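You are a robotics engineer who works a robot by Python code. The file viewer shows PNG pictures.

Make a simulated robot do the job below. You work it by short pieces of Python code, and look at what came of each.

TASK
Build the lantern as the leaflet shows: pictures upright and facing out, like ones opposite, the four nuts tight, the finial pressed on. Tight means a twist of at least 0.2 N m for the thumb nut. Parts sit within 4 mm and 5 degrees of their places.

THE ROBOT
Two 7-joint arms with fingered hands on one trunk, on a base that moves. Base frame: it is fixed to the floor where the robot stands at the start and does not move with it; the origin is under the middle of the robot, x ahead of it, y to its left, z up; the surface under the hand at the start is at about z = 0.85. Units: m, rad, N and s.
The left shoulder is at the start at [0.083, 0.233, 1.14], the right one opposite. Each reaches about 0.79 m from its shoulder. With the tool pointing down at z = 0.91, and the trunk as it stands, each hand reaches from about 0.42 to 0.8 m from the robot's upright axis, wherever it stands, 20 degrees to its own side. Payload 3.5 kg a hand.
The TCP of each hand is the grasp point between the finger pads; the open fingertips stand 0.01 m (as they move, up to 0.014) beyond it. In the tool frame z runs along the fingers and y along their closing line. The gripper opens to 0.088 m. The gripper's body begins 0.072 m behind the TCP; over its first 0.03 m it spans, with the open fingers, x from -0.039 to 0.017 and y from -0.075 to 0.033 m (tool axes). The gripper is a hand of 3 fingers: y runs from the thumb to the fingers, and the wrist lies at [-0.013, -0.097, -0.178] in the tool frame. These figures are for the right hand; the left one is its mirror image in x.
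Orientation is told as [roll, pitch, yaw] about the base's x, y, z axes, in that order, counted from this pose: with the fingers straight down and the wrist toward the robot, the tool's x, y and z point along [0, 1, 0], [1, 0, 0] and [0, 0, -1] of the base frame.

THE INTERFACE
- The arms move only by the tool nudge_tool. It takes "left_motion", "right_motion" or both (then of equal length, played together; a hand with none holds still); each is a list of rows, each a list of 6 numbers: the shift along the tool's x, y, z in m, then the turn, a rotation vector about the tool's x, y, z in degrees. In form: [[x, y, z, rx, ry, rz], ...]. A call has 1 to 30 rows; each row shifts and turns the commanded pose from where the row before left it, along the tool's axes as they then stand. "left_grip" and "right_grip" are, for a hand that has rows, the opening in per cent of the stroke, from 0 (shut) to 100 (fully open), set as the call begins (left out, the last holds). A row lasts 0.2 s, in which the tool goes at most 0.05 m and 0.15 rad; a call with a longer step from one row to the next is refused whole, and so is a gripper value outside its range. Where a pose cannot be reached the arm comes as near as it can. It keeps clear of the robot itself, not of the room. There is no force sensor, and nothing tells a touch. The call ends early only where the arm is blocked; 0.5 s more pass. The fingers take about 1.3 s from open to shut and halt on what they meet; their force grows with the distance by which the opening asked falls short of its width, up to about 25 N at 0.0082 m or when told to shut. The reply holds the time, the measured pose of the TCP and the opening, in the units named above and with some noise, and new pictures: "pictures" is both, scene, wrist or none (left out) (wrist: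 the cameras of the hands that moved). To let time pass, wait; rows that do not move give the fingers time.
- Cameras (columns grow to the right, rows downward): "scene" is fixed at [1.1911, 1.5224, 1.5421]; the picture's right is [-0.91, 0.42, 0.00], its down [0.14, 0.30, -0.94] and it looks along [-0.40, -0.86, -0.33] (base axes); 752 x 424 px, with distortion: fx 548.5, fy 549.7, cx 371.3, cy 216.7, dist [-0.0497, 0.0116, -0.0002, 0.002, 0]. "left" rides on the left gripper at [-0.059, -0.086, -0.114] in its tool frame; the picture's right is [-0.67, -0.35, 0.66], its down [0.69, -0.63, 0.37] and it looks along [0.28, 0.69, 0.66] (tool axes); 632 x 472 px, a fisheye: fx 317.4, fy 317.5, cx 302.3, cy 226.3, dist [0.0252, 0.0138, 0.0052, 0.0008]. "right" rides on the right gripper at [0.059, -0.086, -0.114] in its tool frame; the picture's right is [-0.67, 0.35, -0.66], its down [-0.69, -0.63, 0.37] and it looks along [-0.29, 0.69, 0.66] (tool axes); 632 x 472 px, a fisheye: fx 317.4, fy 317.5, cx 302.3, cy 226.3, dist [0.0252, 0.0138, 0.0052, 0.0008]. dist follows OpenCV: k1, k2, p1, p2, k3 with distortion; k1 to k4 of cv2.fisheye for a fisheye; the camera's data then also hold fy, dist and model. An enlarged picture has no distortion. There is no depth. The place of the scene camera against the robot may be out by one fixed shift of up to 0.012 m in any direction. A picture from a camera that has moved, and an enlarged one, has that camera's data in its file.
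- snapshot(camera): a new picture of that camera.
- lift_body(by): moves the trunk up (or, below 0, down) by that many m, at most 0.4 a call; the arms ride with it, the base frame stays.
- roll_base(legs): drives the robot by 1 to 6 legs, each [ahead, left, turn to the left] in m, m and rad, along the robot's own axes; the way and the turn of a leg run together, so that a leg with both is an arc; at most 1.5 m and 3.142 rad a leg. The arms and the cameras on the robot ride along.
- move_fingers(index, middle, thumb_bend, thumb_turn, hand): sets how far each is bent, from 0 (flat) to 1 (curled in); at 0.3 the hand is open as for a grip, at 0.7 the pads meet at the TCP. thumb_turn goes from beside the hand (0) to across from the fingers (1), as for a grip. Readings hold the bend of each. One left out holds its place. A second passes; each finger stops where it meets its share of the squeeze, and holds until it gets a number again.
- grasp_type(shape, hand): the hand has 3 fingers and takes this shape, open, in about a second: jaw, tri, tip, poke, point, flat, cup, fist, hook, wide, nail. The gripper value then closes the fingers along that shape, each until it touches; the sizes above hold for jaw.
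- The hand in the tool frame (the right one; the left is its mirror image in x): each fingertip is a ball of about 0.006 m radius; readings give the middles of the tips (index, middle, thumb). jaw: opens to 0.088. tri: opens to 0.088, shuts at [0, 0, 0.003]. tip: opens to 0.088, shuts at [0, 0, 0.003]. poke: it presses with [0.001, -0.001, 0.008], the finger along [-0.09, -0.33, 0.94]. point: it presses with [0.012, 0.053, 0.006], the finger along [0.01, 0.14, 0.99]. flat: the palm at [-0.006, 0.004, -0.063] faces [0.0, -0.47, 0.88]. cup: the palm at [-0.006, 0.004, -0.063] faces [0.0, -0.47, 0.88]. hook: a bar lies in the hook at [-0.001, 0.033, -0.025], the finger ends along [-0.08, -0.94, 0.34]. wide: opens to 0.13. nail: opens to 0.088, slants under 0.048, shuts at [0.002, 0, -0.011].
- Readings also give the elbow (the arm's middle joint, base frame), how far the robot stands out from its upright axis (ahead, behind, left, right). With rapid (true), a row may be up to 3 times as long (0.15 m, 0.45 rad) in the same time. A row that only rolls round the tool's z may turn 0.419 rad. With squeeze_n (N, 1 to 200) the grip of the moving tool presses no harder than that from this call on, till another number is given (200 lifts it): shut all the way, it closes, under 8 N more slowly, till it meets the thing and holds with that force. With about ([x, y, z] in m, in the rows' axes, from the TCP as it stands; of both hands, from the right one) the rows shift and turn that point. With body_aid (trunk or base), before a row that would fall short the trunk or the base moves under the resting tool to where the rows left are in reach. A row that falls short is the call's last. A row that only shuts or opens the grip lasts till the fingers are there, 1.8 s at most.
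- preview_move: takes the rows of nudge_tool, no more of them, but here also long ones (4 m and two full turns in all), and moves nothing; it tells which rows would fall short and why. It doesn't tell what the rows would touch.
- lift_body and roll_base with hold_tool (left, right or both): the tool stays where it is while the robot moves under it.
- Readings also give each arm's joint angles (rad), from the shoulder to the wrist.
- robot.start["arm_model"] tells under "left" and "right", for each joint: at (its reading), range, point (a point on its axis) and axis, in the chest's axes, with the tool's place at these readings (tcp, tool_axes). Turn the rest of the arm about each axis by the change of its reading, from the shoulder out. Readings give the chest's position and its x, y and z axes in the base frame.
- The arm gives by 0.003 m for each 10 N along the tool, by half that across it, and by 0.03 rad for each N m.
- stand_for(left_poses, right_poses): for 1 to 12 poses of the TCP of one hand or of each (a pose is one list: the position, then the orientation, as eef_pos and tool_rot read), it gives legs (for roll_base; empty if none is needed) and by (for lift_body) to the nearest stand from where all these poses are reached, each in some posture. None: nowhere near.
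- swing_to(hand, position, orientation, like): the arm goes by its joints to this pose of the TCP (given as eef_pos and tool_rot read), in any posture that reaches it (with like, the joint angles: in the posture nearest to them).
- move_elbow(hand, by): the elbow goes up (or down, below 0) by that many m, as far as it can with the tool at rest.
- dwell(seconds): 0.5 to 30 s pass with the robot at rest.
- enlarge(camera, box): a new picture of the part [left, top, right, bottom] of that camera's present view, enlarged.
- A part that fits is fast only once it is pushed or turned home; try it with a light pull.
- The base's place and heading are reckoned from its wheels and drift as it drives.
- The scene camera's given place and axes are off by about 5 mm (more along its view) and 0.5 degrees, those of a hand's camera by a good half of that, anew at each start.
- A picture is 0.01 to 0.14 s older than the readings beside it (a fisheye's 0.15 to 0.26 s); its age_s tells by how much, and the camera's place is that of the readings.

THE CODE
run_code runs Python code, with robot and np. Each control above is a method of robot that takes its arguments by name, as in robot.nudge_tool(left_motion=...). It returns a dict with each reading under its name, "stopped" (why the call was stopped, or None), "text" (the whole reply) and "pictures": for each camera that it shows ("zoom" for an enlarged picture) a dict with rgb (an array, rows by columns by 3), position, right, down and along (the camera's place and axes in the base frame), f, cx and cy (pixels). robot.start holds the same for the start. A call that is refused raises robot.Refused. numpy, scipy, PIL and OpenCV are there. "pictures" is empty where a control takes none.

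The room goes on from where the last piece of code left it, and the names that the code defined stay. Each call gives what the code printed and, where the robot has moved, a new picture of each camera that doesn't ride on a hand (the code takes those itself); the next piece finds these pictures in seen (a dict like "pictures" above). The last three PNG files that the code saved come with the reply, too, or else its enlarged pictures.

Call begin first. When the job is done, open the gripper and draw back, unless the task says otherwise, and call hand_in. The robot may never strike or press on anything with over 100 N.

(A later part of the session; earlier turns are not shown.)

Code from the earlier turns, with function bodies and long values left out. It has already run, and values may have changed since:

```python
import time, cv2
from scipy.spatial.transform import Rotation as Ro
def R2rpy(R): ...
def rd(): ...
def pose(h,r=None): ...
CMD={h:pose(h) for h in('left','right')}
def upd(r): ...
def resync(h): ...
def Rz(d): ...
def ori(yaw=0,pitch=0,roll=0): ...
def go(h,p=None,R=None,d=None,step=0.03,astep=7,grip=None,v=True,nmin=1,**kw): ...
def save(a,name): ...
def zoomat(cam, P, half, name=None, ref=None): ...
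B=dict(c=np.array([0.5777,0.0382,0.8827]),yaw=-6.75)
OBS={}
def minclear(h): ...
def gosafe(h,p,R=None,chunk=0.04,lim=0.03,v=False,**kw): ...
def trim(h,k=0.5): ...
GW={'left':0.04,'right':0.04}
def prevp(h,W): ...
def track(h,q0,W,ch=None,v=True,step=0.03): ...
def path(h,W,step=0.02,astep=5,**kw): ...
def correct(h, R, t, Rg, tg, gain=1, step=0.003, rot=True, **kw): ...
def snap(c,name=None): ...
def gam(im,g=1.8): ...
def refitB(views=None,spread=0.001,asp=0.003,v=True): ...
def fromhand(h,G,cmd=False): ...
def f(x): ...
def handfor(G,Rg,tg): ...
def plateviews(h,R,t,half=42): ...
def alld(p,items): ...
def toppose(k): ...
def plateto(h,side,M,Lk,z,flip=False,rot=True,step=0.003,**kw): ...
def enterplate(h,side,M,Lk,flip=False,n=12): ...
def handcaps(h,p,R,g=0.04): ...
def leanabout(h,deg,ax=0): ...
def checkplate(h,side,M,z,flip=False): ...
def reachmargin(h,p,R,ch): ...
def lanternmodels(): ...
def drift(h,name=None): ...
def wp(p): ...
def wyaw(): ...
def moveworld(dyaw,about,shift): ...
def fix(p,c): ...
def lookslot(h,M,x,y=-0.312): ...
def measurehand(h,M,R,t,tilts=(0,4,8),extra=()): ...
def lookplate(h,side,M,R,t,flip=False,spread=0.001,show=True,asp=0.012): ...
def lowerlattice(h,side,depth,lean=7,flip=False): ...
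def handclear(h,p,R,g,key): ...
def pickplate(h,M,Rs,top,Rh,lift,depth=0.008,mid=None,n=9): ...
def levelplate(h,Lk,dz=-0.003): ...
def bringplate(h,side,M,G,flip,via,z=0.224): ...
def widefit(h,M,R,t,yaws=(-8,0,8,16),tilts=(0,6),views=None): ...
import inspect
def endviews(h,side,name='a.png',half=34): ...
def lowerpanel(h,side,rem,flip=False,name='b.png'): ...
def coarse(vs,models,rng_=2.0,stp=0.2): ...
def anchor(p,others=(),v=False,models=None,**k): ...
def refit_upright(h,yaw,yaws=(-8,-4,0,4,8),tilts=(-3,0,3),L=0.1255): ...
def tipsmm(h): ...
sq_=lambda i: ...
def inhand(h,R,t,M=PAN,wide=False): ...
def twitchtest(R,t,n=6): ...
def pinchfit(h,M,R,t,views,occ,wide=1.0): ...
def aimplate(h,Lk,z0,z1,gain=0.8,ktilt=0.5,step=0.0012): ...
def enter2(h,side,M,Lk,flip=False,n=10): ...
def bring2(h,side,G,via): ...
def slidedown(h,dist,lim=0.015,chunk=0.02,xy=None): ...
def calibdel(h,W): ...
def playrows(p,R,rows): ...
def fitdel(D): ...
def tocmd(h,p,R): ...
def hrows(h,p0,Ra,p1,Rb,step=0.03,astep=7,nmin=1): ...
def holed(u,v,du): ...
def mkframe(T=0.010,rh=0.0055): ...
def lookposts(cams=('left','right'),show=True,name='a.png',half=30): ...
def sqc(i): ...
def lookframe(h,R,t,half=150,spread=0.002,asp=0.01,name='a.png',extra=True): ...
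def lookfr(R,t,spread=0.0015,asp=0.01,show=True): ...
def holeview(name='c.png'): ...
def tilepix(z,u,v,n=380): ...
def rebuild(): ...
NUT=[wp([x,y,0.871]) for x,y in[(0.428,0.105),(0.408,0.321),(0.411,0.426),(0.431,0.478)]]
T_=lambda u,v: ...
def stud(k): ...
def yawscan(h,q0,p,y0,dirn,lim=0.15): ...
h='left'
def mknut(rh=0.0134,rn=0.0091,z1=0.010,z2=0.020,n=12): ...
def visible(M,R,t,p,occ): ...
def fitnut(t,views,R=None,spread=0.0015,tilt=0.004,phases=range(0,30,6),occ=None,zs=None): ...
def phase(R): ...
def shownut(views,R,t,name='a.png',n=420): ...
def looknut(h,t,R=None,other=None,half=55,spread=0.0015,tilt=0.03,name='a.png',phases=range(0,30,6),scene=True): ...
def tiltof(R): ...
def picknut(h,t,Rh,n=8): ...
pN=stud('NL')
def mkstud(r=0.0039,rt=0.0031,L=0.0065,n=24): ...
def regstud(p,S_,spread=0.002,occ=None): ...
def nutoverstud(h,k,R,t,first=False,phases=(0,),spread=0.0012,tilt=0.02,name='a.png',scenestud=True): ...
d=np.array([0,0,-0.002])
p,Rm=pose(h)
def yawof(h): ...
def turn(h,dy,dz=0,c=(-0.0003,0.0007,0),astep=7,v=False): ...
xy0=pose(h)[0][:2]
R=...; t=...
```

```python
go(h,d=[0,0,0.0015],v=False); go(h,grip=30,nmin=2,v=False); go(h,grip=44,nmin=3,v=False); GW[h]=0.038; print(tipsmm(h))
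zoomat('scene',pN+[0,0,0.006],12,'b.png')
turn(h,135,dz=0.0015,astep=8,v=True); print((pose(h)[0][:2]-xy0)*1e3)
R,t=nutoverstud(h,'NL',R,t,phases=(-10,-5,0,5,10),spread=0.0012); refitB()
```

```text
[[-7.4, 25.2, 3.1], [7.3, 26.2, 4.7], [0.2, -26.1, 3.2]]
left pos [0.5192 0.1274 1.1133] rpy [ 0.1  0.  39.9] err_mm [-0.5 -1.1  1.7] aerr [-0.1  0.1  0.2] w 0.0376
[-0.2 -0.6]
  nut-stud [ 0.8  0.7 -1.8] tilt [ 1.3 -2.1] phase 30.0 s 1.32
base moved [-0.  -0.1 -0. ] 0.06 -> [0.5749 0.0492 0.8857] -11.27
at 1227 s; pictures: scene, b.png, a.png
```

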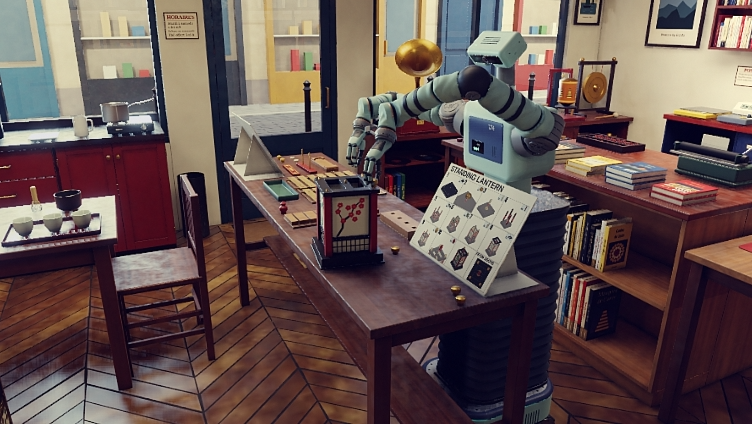

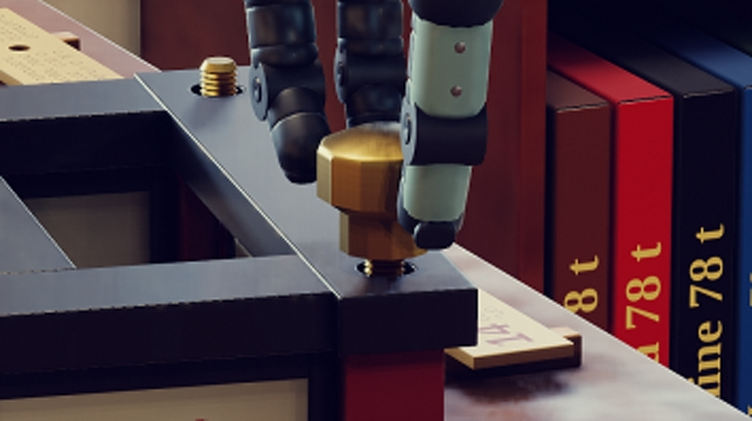

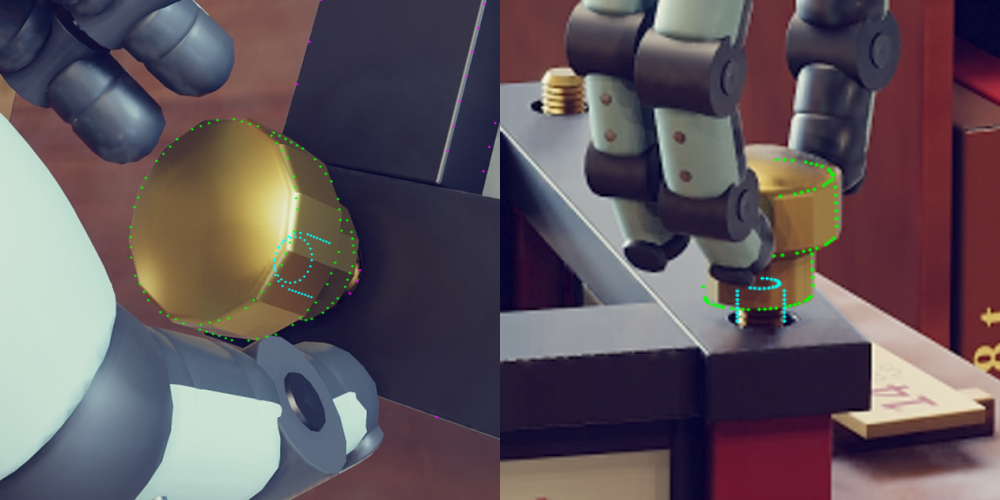

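```python
STRIP=[]
def strip(k,label=''):
    z=zoomat('scene',stud(k)+[0,0,0.003],12); im=gam(z['rgb'],1.3)[60:400,226:526].copy(); cv2.putText(im,label,(5,20),0,0.7,(255,255,255),2); STRIP.append(im)
def showstrip(name='b.png',n=10):
    S_=STRIP[-n:]; S_=S_+[np.zeros_like(S_[0])]*((-len(S_))%5); save(np.vstack([np.hstack(S_[i:i+5]) for i in range(0,len(S_),5)]),name)
def stroke(h,k,span,xy,n=8,dz=-0.0005,op=44,astep=8,label=''):
    go(h,grip=0,squeeze_n=n,v=False); w=rd()[h+'_grip_width']; a=tipsmm(h)
    ok=turn(h,-span,dz=dz,astep=astep); dev=(pose(h)[0][:2]-xy)*1e3; ae=np.degrees(Ro.from_matrix(pose(h)[1]@CMD[h][1].T).as_rotvec())[2]; b=tipsmm(h)
    go(h,grip=op,nmin=3,v=False); c0=B['c'].copy(); y0=B['yaw']; refitB(v=False)
    ok&=turn(h,span,astep=8); dev2=pose(h)[0][:2]-xy; strip(k,label)
    print(label,'w',w,'tipx',[x[0] for x in a],[x[0] for x in b],'dev',dev.round(1),(dev2*1e3).round(1),'ae',ae.round(1),'base',((B['c']-c0)*1e3).round(1)[:2],round(B['yaw']-y0,2))
    if np.linalg.norm(dev2)>0.0015: go(h,d=[*(-0.5*dev2),0],v=False)
    return ok and np.linalg.norm(B['c']-c0)<0.0015
xyN=xy0+[0.0003,0.0005]; strip('NL','0')
for i in range(3):
    if not stroke(h,'NL',135,xyN,label=str(i+1)): break
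R,t=nutoverstud(h,'NL',R,t-[0,0,0.0015],phases=(-12,-6,0,6,12),spread=0.0012); showstrip()
```

```text
1 w 0.0193 tipx [-6.9, 7.2, 0.4] [-8.0, 7.2, -0.1] dev [1.9 1.4] [-0.7  0.3] ae 0.2 base [0. 0.] -0.06
2 w 0.0199 tipx [-7.0, 7.3, -0.3] [-6.4, 7.3, -0.3] dev [0.6 1.1] [-1.9 -0.4] ae 0.3 base [0. 0.] 0.0
3 w 0.0196 tipx [-7.8, 8.1, -0.6] [-7.8, 8.4, 0.9] dev [2.1 1.9] [0.9 1. ] ae -0.0 base [-0.  0.] 0.03
  nut-stud [-0.   0.1 -3.3] tilt [ 1.1 -1.3] phase 4.0 s 1.37
at 1263 s; pictures: scene, a.png, b.png
```

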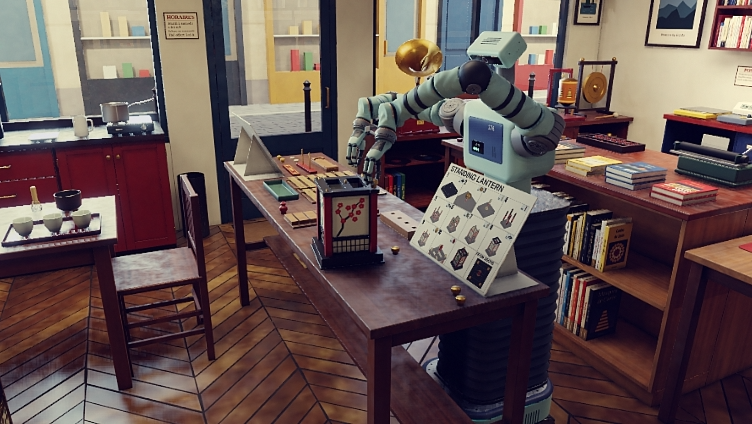

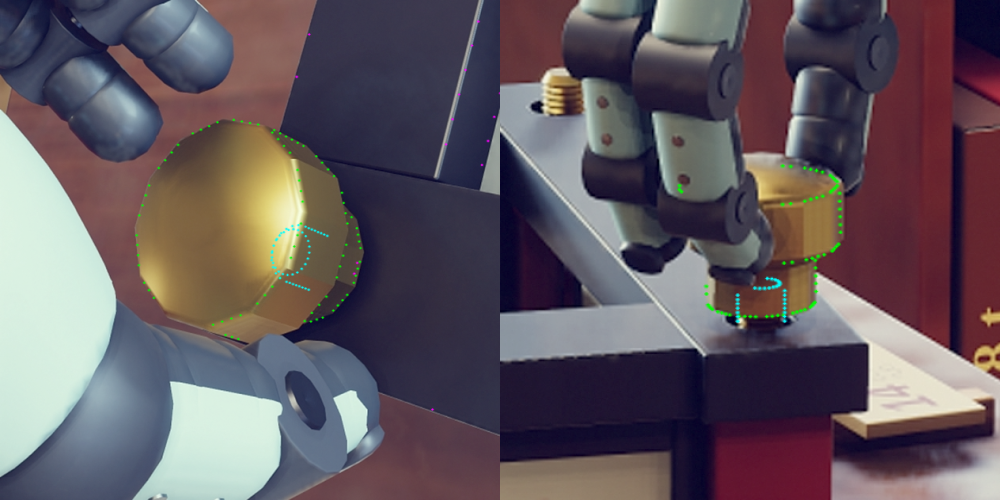

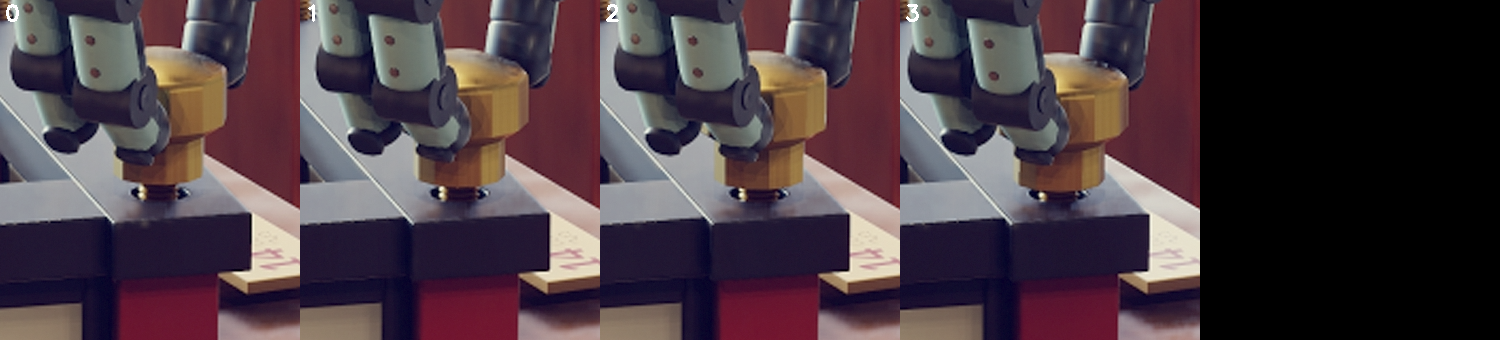

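```python
for i in range(3,8):
    if not stroke(h,'NL',135,xyN,label=str(i+1)): break
R,t=nutoverstud(h,'NL',R,t-[0,0,0.0025],phases=(-12,-6,0,6,12),spread=0.0012); showstrip()
```

```text
4 w 0.0209 tipx [-6.9, 6.7, -0.3] [-8.0, 6.7, 0.8] dev [ 3.5 -0.2] [ 1.  -0.1] ae 0.1 base [0. 0.] 0.0
5 w 0.0208 tipx [-7.0, 6.4, -0.2] [-7.0, 6.4, 1.1] dev [1.2 1.1] [0.9 0. ] ae 0.0 base [-0.  0.] -0.01
6 w 0.0197 tipx [-8.5, 7.4, 0.2] [-8.5, 7.5, 0.4] dev [1.9 0.5] [-0.1  0. ] ae 0.1 base [0. 0.] 0.01
7 w 0.0189 tipx [-7.6, 6.8, 0.3] [-7.6, 8.7, -0.4] dev [1.  0.6] [ 1.9 -0.4] ae -0.0 base [-0. -0.] -0.01
8 w 0.0216 tipx [-8.5, 6.0, 0.0] [-6.7, 6.0, 0.9] dev [1.6 1.1] [-0.4  0.7] ae 0.1 base [-0.  -0.1] 0.02
  nut-stud [-1.2 -0.1 -5.5] tilt [ 1.6 -1.1] phase 8.0 s 1.4
at 1323 s; pictures: scene, a.png, b.png
```

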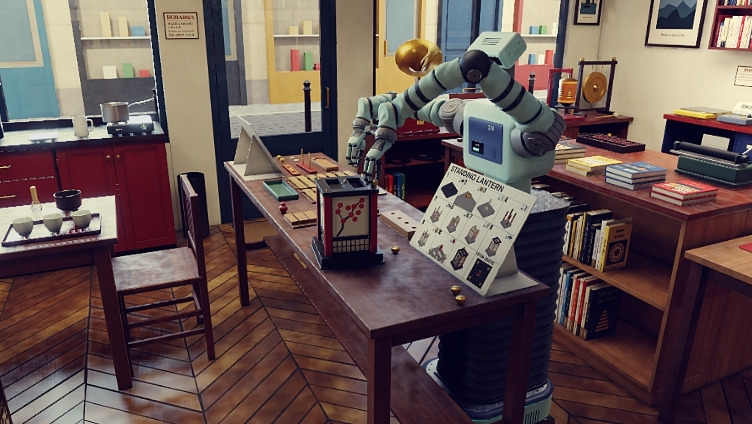

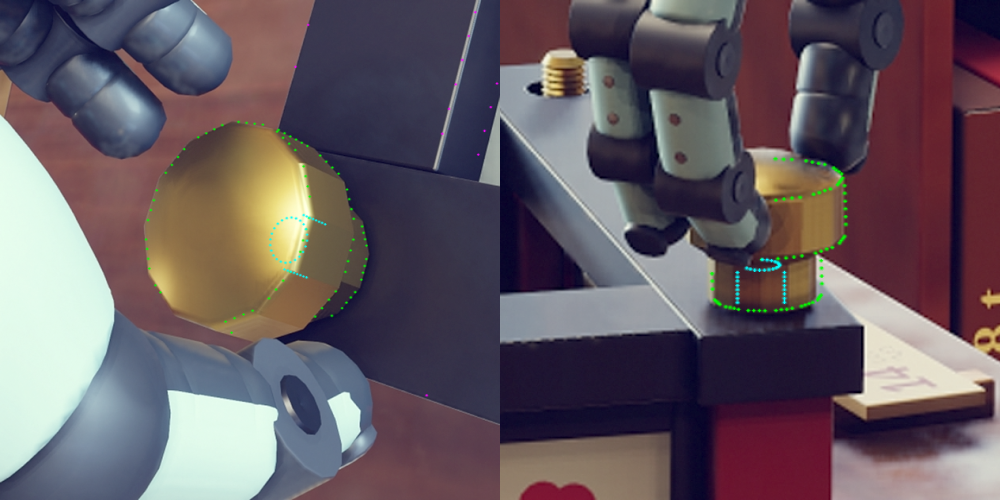

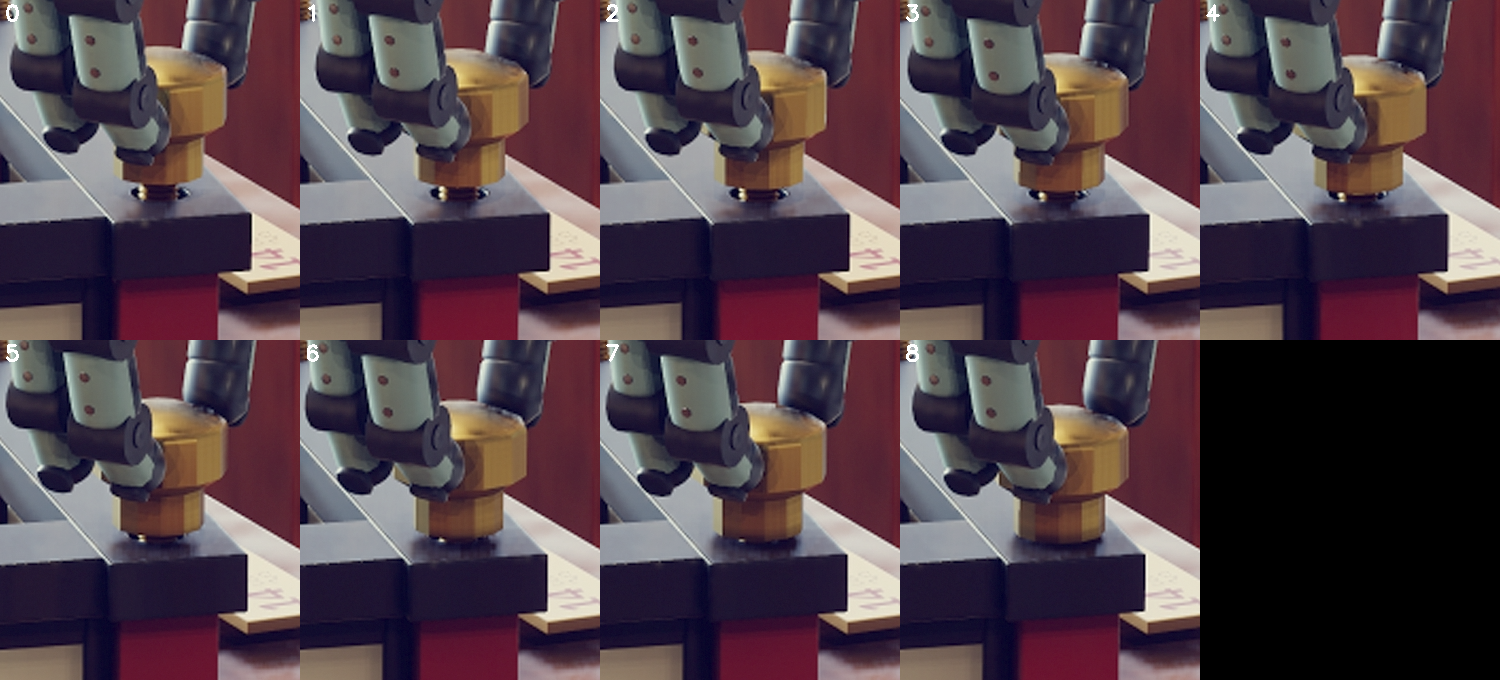

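```python
NUTZ={'NL':-0.0055}; NXY={'NL':xyN}
def addnut(k): OBS['lant']=np.r_[OBS['lant'],[stud(k)+[0.013*np.cos(a),0.013*np.sin(a),0.015] for a in np.arange(0,6.2,0.78)]]
go(h,d=[0,0,0.05],step=0.01); addnut('NL'); gosafe(h,[0.50,0.30,1.16],ori(-20))
n3=NUT[2]*[1,1,0]+[0,0,0.85]
for y in(-45,-60): track(h,rd()[h+'_joint angles'],[(n3+[0.02,0,0.2],ori(y)),(n3+[0,0,0.06],ori(y)),(n3+[0,0,0.018],ori(y))])
```

```text
left pos [0.5191 0.1297 1.1613] rpy [-0.2  0.1 39.5] err_mm [-0.6  0.8  3.7] aerr [-0.3 -0.  -0.3] w 0.0377
left pos [0.4972 0.2991 1.1636] rpy [ -0.3  -0.3 -20.2] err_mm [-2.8 -0.9  3.6] aerr [-0.4 -0.2 -0.2] w 0.0377 ('chest', ('upper', 0.133))
    [ 1.75  1.78 -1.96  1.96  2.36 -0.67 -0.49] elb [0.11 0.59 1.33] err 0.0 lim 0.48 (0.114, 'leaf', 'cam')
    [ 1.34  1.6  -1.94  1.91  2.43 -0.25 -0.94] elb [0.15 0.59 1.28] err 0.0 lim 0.43 (0.028, 'leaf', 'cam')
    [ 1.15  1.52 -1.82  1.83  2.5  -0.2  -1.08] elb [0.17 0.59 1.25] err 0.0 lim 0.37 (0.008, 'leaf', 'cam')
    [ 1.65  1.72 -1.86  1.84  2.66 -0.87 -0.85] elb [0.13 0.59 1.33] err 0.0 lim 0.21 (0.127, 'leaf', 'cam')
    [ 1.29  1.56 -1.86  1.79  2.74 -0.52 -1.3 ] elb [0.16 0.59 1.28] err 0.0 lim 0.12 (0.041, 'leaf', 'cam')
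    [ 1.16  1.48 -1.8   1.71  2.8  -0.47 -1.44] elb [0.18 0.59 1.25] err 0.0 lim 0.06 (0.022, 'leaf', 'cam')
at 1330 s; pictures: scene
```

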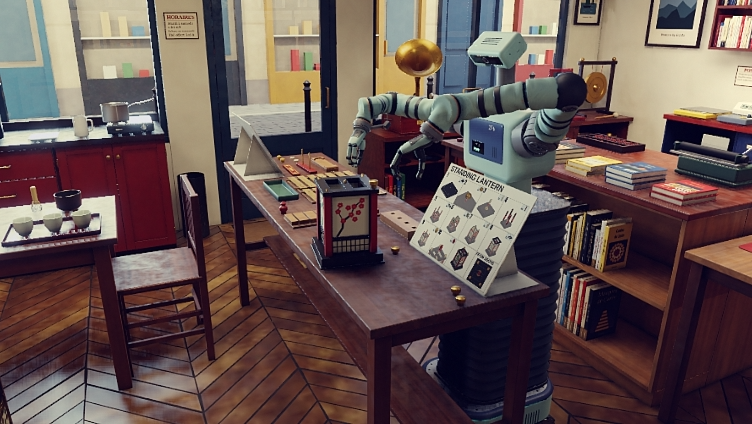

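```python
resync(h); r=upd(robot.move_elbow(hand=h,by=-0.06)); print(r[h+'_joint angles'],r[h+'_elbow'])
track(h,rd()[h+'_joint angles'],[(n3+[0.03,-0.02,0.2],ori(-70)),(n3+[0,0,0.06],ori(-78)),(n3+[0,0,0.018],ori(-78))])
gosafe(h,n3+[0.03,-0.02,0.2],ori(-70)); gosafe(h,n3+[0,0,0.06],ori(-78),lim=0.025); trim(h,0.7)
def findnut(h,n,scene=True):
    pl=snap(h); vs=[zoomat(h,n+[0,0,0.012],60,None,pl)]+([zoomat('scene',n+[0,0,0.012],14)] if scene else [])
    R,t,s=fitnut(n+[0,0,-0.0003],vs,zs=0.0005,spread=0.0025); print(t,s); shownut(vs,R,t,n=500); return R,t
R,t=findnut(h,n3); print(rd()[h+'_joint angles'])
```

```text
[1.758, 1.44, -1.445, 1.976, 1.847, -1.162, 0.977] [0.2061, 0.5523, 1.3416]
    [ 1.25  1.62 -1.32  1.76  2.64 -1.09 -0.8 ] elb [0.15 0.59 1.29] err 0.0 lim 0.22 (0.126, 'leaf', 'upper')
    [ 0.96  1.49 -1.37  1.65  2.65 -0.95 -1.26] elb [0.16 0.6  1.23] err 0.0 lim 0.21 (0.07, 'leaf', 'thumb')
    [ 0.89  1.41 -1.37  1.57  2.64 -0.9  -1.34] elb [0.17 0.59 1.21] err 0.0 lim 0.21 (0.052, 'leaf', 'thumb')
left pos [0.4399 0.4094 1.0501] rpy [ -0.1   0.2 -69.9] err_mm [-1.9  1.1  0.1] aerr [0.1 0.1 0.1] w 0.0377 ('leaf', ('upper', 0.126))
left pos [0.4106 0.4288 0.9078] rpy [ -0.2   0.2 -77.6] err_mm [-1.2  0.5 -2.2] aerr [0.2 0.3 0.4] w 0.0377 ('leaf', ('cam', 0.068))
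[0.4101 0.4265 0.8498] 1.0799637
[0.923, 1.48, -1.326, 1.663, 2.557, -0.935, -1.178]
at 1340 s; pictures: scene, a.png
```

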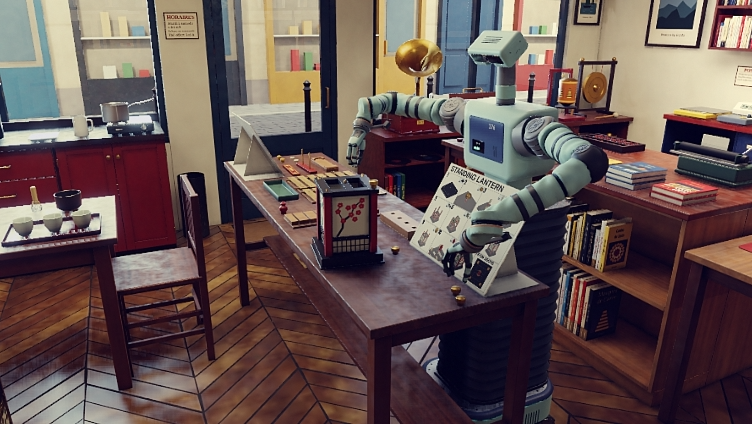

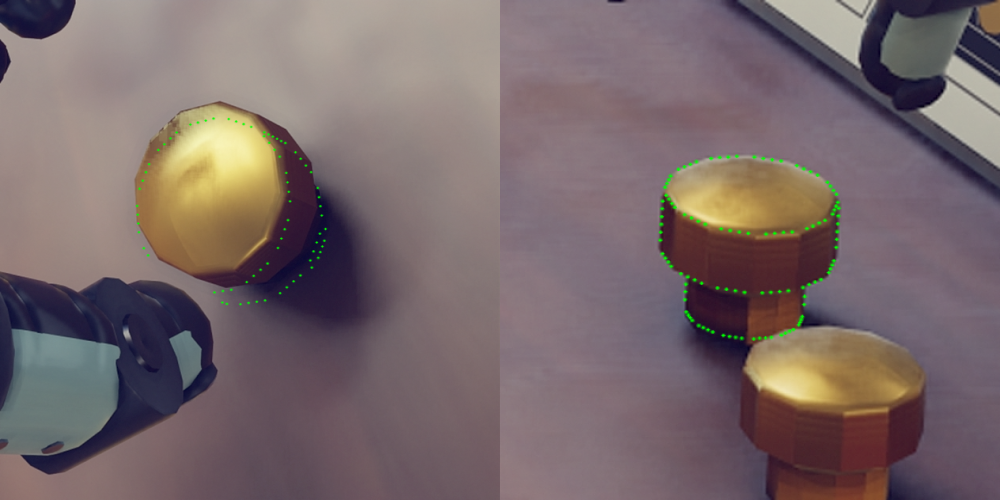

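```python
R,t=findnut(h,t*[1,1,0]+[0,0,0.85],scene=False); save(np.array(__import__('PIL.Image').Image.open('a.png')),'b.png')
t[2]=0.8495
R,t=picknut(h,t,ori(-78)); p,Rm=pose(h); Gn=(Rm.T@R,Rm.T@(t-p))
```

```text
[0.4101 0.4234 0.849 ] 1.4278829
left pos [0.4098 0.4225 0.8852] rpy [  0.1  -0.1 -78.2] err_mm [-0.3 -0.9  1.2] aerr [-0.1 -0.1 -0.2] w 0.0377 ('leaf', ('cam', 0.055))
left pos [0.4082 0.4251 0.8682] rpy [  0.1  -0.1 -78.2] err_mm [-1.9  1.7  0.2] aerr [-0.1 -0.1 -0.2] w 0.0377
('leaf', ('cam', 0.047))
left pos [0.4082 0.4252 0.8683] rpy [  0.1  -0.1 -78.2] err_mm [-1.9  1.8  0.3] aerr [-0.1 -0.1 -0.2] w 0.0199 [0.62, 0.61, 0.59, 1.0]
[[-8.2, 13.6, 3.5], [7.8, 16.4, 3.5], [0.5, -17.4, 2.1]]
left pos [0.4085 0.4239 0.8896] rpy [  0.1  -0.1 -78.2] err_mm [-1.6  0.5  1.6] aerr [-0.1 -0.1 -0.2] w 0.0197
[[-8.3, 12.9, 4.1], [7.8, 16.4, 3.5], [0.5, -17.4, 2.1]]
in hand [ 1.2 -3.2 20.2] tilt [0.5 1.5] s 1.3991895
at 1346 s; pictures: scene, b.png, a.png
```

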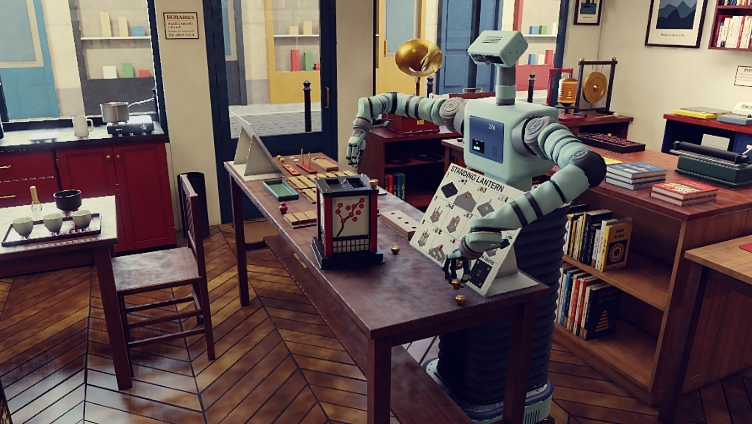

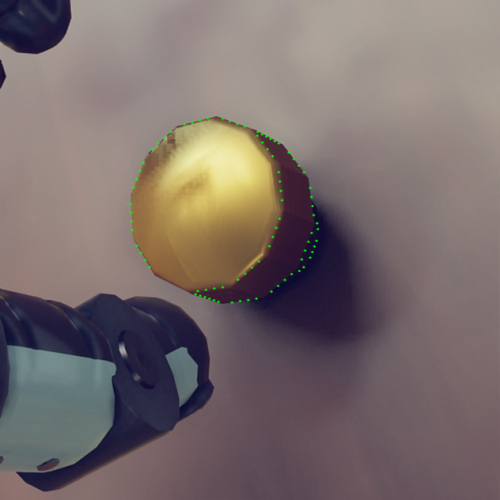

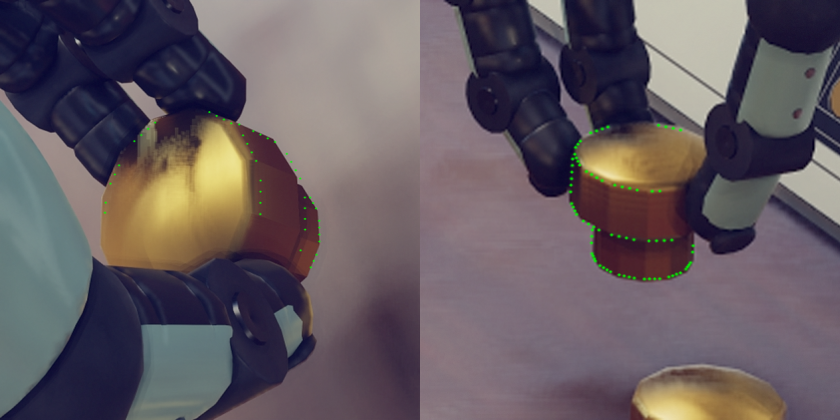

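```python
src=inspect.getsource(nutoverstud).replace("    ims=[mdraw(p,STUD","    pm,Rm=pose(h); Rs_=camR(q)@camR(zo).T; INH[h]=Rm.T@(np.array(zo['position'])+Rs_.T@(t+R@[0,0,0.015]-np.array(q['position']))-pm); print('     in hand',(INH[h]*1e3).round(1))\n    ims=[mdraw(p,STUD")
INH={}; exec(src); NOSRC=src
k='FL'; pN=stud(k)
gosafe(h,CMD[h][0]+[0.01,0,0.12],lim=0.02); gosafe(h,[0.52,0.32,1.17],ori(-45))
W=[(pN+[-0.01,0.04,0.07],ori(0)),(pN+[0,0,0.046],ori(28))]
if prevp(h,W+[(pN+[0,0,0.012],ori(28)),(pN+[0,0,0.012],ori(-55))]): path(h,W)
trim(h,0.7); print(rd()[h+'_elbow'],tipsmm(h))
R,t=fromhand(h,Gn); R,t=nutoverstud(h,k,R,t,first=True,phases=range(0,30,6),spread=0.0025)
```

```text
left pos [0.4179 0.4247 1.0092] rpy [  0.1  -0.1 -78.2] err_mm [-2.2  1.3  1.2] aerr [-0.1 -0.1 -0.2] w 0.0197 ('leaf', ('fore', 0.121))
left pos [0.5192 0.3209 1.171 ] rpy [  0.    0.3 -44.7] err_mm [-0.8  0.9  1. ] aerr [0.2 0.2 0.3] w 0.0196 ('leaf', ('upper', 0.126))
11 rows: every row is in reach | left 
   [1.895, 0.63, -1.571, 1.091, 1.822, -1.325, 1.309] ('lant', ('f1', 0.068)) 0.0196
   [1.969, 0.291, -1.737, 0.691, 1.977, -1.58, 1.778] ('lant', ('thumb', 0.039)) 0.0196
left pos [0.6605 0.1065 1.1434] rpy [ 0.3 -0.1 28.1] err_mm [3.3 2.4 1.7] aerr [0.3 0.1 0.1] w 0.0196
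[0.3332, 0.2483, 1.3234] [[-7.4, 13.2, 2.0], [7.8, 16.2, 3.5], [0.5, -17.4, 2.1]]
  nut-stud [ 2.1  6.5 29. ] tilt [-0.2  0.3] phase 14.0 s 1.4
     in hand [ 2.5 -0.2  5.3]
at 1361 s; pictures: scene, a.png
```

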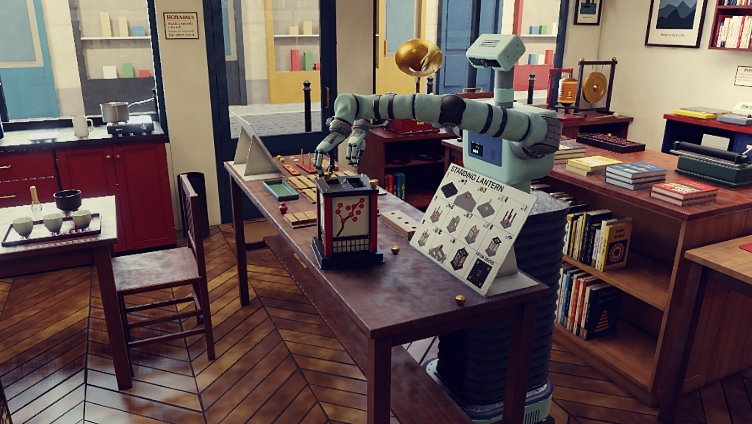

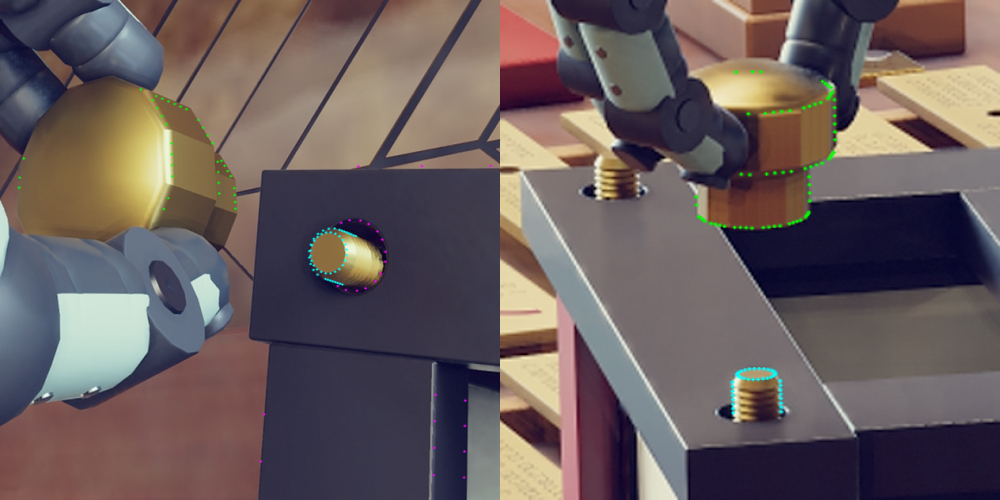

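```python
def seatnut(h,k,R,t):
    pN=stud(k)
    d=pN+[0,0,0.026]-t
    if np.degrees(np.linalg.norm(R[:2,2]))>2.0:
        Ru=Ro.from_rotvec(np.cross(R[:,2],[0,0,1])*0.8).as_matrix()@R; correct(h,R,t,Ru,t+d,step=0.003,v=False); R=Ru
    else: go(h,d=d,step=0.003,v=False)
    R,t=nutoverstud(h,k,R,t+d,first=True,phases=(-5,0,5),spread=0.0015,name='b.png')
    d=pN+[0,0,0.005]-t; go(h,d=d,step=0.004,v=False); R,t=nutoverstud(h,k,R,t+d)
    for i in range(4):
        d=(pN-t)*[0.8,0.8,0]+[0,0,pN[2]+0.0016-t[2]]; go(h,d=d,step=0.002,v=False); R,t=nutoverstud(h,k,R,t+d)
        if np.linalg.norm((t-pN)[:2])<0.0008: break
    else: return False,R,t
    d=(pN-t)*[0.5,0.5,0]+[0,0,pN[2]-0.0022-t[2]]; go(h,d=d,step=0.0012,v=False); R,t=nutoverstud(h,k,R,t+d*0.8,spread=0.0013)
    d=np.array([0,0,-0.0013]); go(h,d=d,step=0.001); R,t=nutoverstud(h,k,R,t,spread=0.001)
    return t[2]-pN[2]<-0.001,R,t
ok,R,t=seatnut(h,k,R,t); print(ok,tipsmm(h))
```

```text
nut-stud [-0.2 -0.7 26.6] tilt [0.1 0.2] phase 15.0 s 1.4
     in hand [ 2.  -2.1  4.8]
  nut-stud [0.1 1.6 3.8] tilt [ 0.3 -2.3] phase 17.0 s 1.27
     in hand [ 3.3 -0.8  6.7]
  nut-stud [ 0.2 -0.5  2.3] tilt [-0.5  1.2] phase 15.0 s 1.33
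     in hand [ 2.7 -1.1  4.7]
  nut-stud [-0.6  0.4 -1.4] tilt [-0.3 -1. ] phase 17.0 s 1.32
     in hand [ 2.3 -1.9  5.9]
left pos [0.6591 0.1005 1.1114] rpy [ 0.3 -0.1 28.1] err_mm [1.7 1.5 1.1] aerr [ 0.1 -0.   0. ] w 0.0197
  nut-stud [-0.5  0.7 -1.3] tilt [-0.4 -1.8] phase 16.0 s 1.39
     in hand [ 3.6 -1.2  5.4]
True [[-7.4, 13.2, 2.0], [8.1, 14.6, 3.1], [0.5, -17.4, 2.1]]
at 1369 s; pictures: scene, b.png, a.png
```

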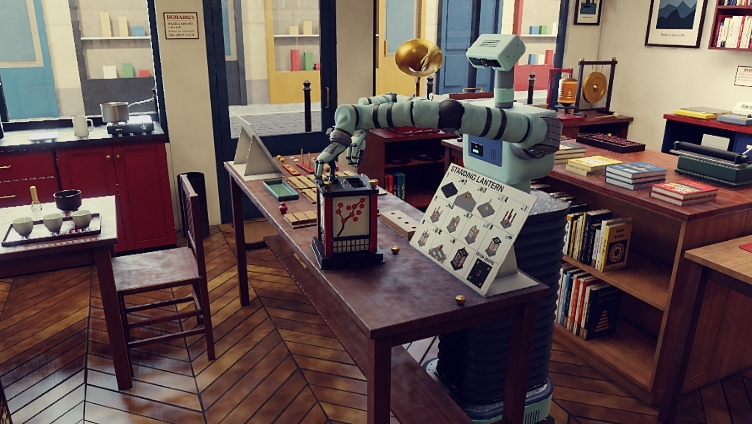

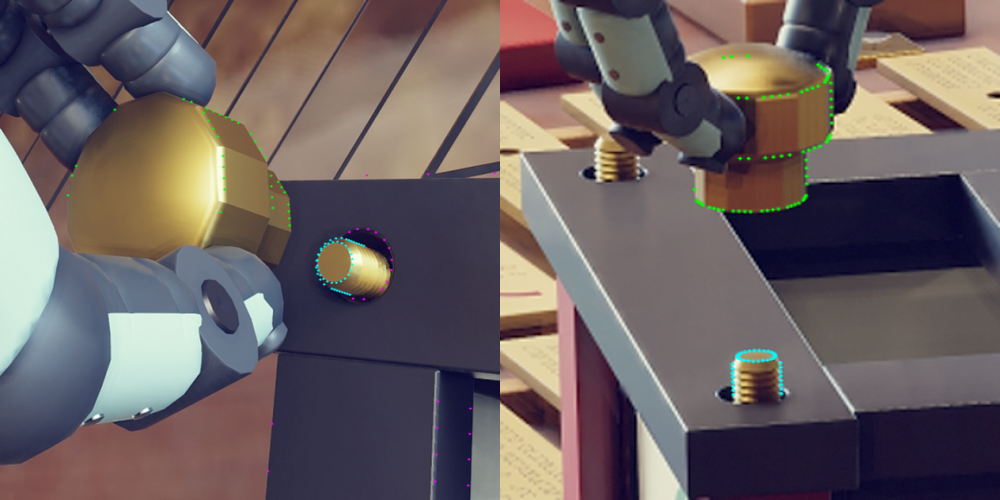

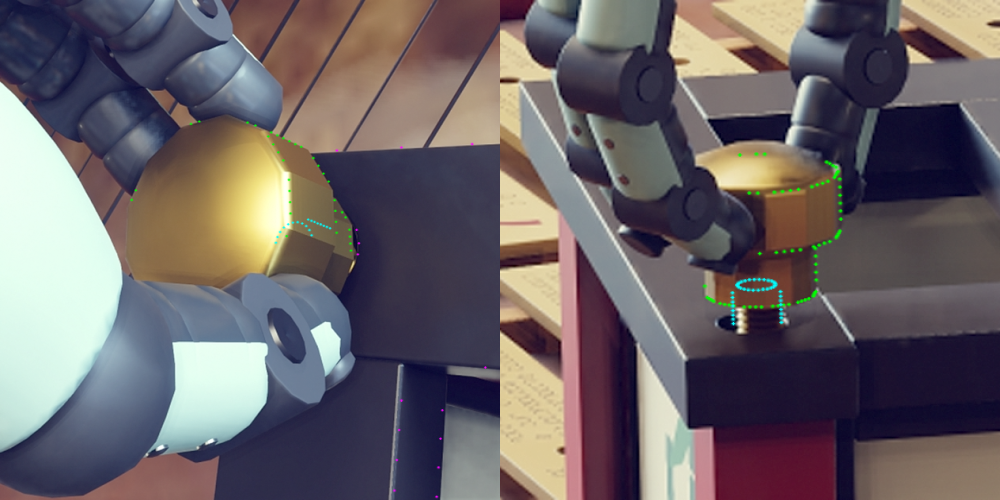

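```python
def firststroke(h,k,span,c,R,t):
    c=np.array([c[0],c[1],0]); cn=np.array([-0.0003 if h=='left' else 0.0003,0.0007,0]); xy0=(pose(h)[0]+pose(h)[1]@c)[:2]
    for i in range(2):
        turn(h,-span/2,dz=-0.0002,c=c,astep=6); print('  dev',(((pose(h)[0]+pose(h)[1]@c)[:2]-xy0)*1e3).round(1),tipsmm(h))
    strip(k,'a'); refitB()
    go(h,d=[0,0,0.0012],v=False); go(h,grip=30,nmin=2,v=False); go(h,grip=46,nmin=3,v=False); GW[h]=0.038; strip(k,'b')
    go(h,d=CMD[h][1]@(c-cn),v=False); turn(h,span,c=cn,astep=8); strip(k,'0')
    R,t=nutoverstud(h,k,Rz(-span)@R,t,phases=(-10,-5,0,5,10),spread=0.0012); return R,t
def centre(h):
    cn=np.array([-0.0003 if h=='left' else 0.0003,0.0007,0.0035]); d=CMD[h][1]@(INH[h]-cn); print('centre by',(d*1e3).round(1)); go(h,d=d*0.8,step=0.002,v=False,nmin=2); return pose(h)[0][:2]
STRIP.clear(); R,t=firststroke(h,k,85,(0.0026,-0.0012),R,t); showstrip()
```

```text
dev [-3.   1.2] [[-7.4, 13.2, 2.0], [8.1, 14.6, 3.1], [0.5, -17.4, 2.1]]
  dev [-2.9  0.6] [[-7.4, 13.2, 2.0], [8.1, 14.6, 3.1], [0.5, -17.4, 2.1]]
base moved [-0.  0. -0.] -0.02 -> [0.5749 0.0492 0.8857] -11.29
  nut-stud [-0.5  0.4 -1.4] tilt [-0.8 -1. ] phase 19.0 s 1.35
     in hand [-0.4  0.6  3. ]
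at 1380 s; pictures: scene, a.png, b.png
```

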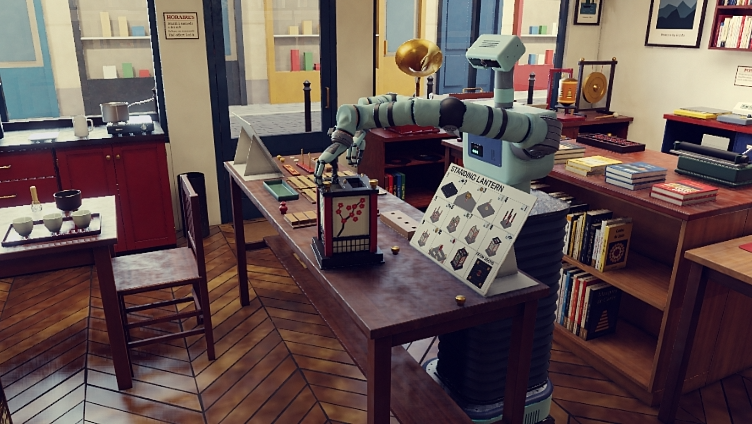

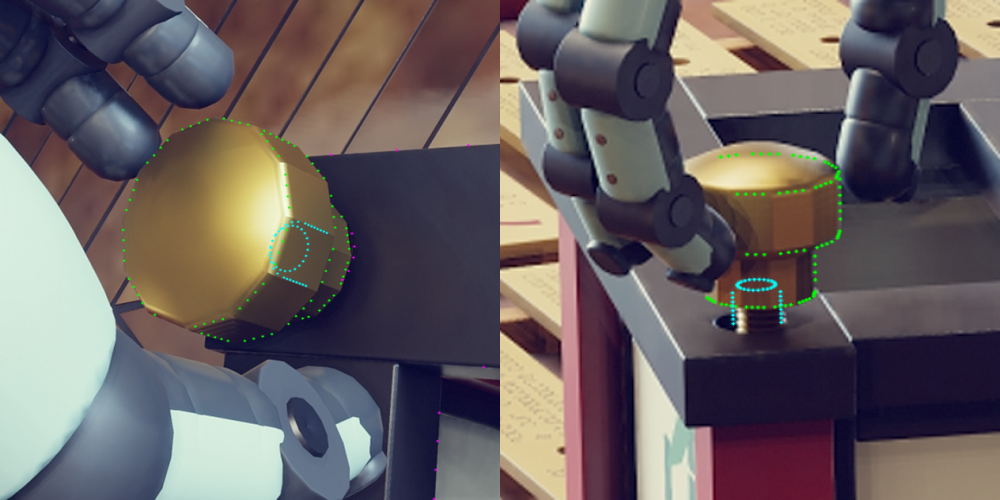

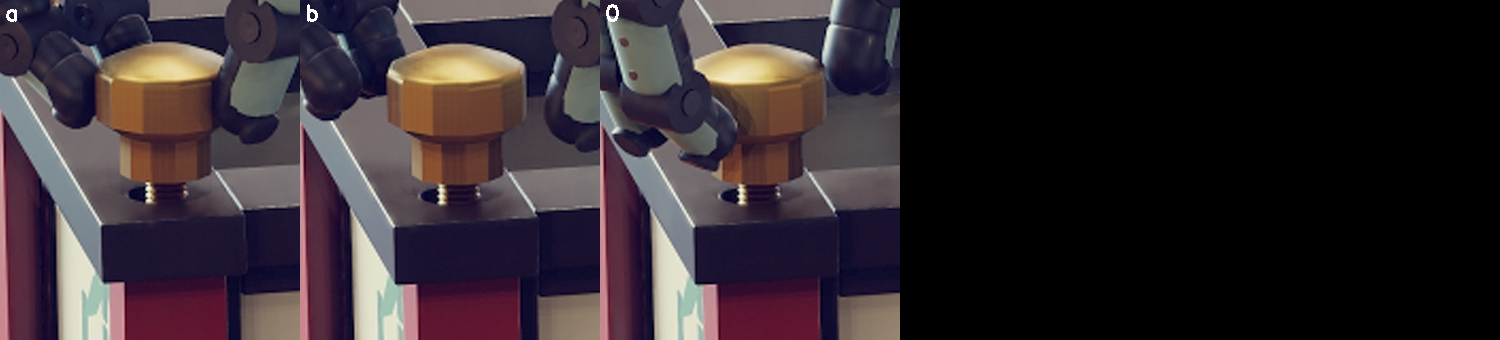

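```python
def stroke(h,k,span,xy,n=8,dz=None,op=44,astep=8,label='',comp=(0,0),push=0.0):
    cn=(-0.0003 if h=='left' else 0.0003,0.0007,0); dz=-0.00125*span/360 if dz is None else dz; cp=np.array([*comp,0])
    def tn(dy,d):
        p,Rm=CMD[h]; ax=p+Rm@np.array(cn); Rn=Rz(dy)@Rm; return go(h,ax-Rn@np.array(cn)+d,Rn,astep=astep,v=False)
    go(h,grip=0,squeeze_n=n,v=False); w=rd()[h+'_grip_width']
    ok=tn(-span/2,cp*0.8+[0,0,dz/2-push]); d1=(pose(h)[0][:2]-xy)*1e3
    ok&=tn(-span/2,cp*0.2+[0,0,dz/2]); dev=(pose(h)[0][:2]-xy)*1e3; ae=np.degrees(Ro.from_matrix(pose(h)[1]@CMD[h][1].T).as_rotvec())[2]; b=tipsmm(h)
    go(h,d=[0,0,push],grip=op,nmin=3,v=False); c0=B['c'].copy(); y0=B['yaw']; refitB(v=False)
    ok&=tn(span,-cp); dev2=pose(h)[0][:2]-xy; strip(k,label)
    print(label,'w',w,'tipx',[x[0] for x in b],'dev',d1.round(1),dev.round(1),(dev2*1e3).round(1),'ae',ae.round(1),'base',((B['c']-c0)*1e3).round(1)[:2],round(B['yaw']-y0,2))
    if np.linalg.norm(dev2)>0.0015: go(h,d=[*(-0.5*dev2),0],v=False)
    return ok and np.linalg.norm(B['c']-c0)<0.0015
xyF=pose(h)[0][:2]
for i in range(6):
    if not stroke(h,k,85,xyF,label=str(i+1),comp=(0.002,-0.0005),push=0.001 if i<2 else 0): break
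R,t=nutoverstud(h,k,R,t-[0,0,0.0017],phases=(-12,-6,0,6,12),spread=0.0012); showstrip()
```

```text
1 w 0.0195 tipx [-7.2, 6.4, -0.1] dev [2.3 0.5] [ 3.5 -0.4] [ 0.5 -0.1] ae -0.0 base [-0.  -0.2] 0.04
2 w 0.0217 tipx [-8.1, 6.8, -0.3] dev [ 2.  -0.2] [ 2.6 -0.6] [0.5 1.4] ae -0.0 base [0.  0.2] -0.04
3 w 0.0195 tipx [-7.7, 6.8, 1.8] dev [2.2 2.2] [3.7 0.4] [0.9 1.2] ae 0.2 base [-0.  0.] -0.01
4 w 0.0207 tipx [-7.3, 8.5, 0.2] dev [2.3 0.8] [3.3 0.5] [0.4 0.9] ae 0.3 base [0. 0.] 0.01
5 w 0.0174 tipx [-6.7, 7.9, 0.9] dev [0.9 0.4] [2.8 1.3] [ 0.7 -0.3] ae 0.5 base [-0. -0.] 0.01
6 w 0.0212 tipx [-6.7, 8.0, 0.5] dev [2.  0.3] [3.3 1.5] [-0.1  1.2] ae 0.4 base [-0.  0.] -0.0
  nut-stud [ 0.1  1.1 -3.3] tilt [-0.1 -0.7] phase 28.0 s 1.36
     in hand [-1.2  1.3  7.4]
at 1444 s; pictures: scene, a.png, b.png
```

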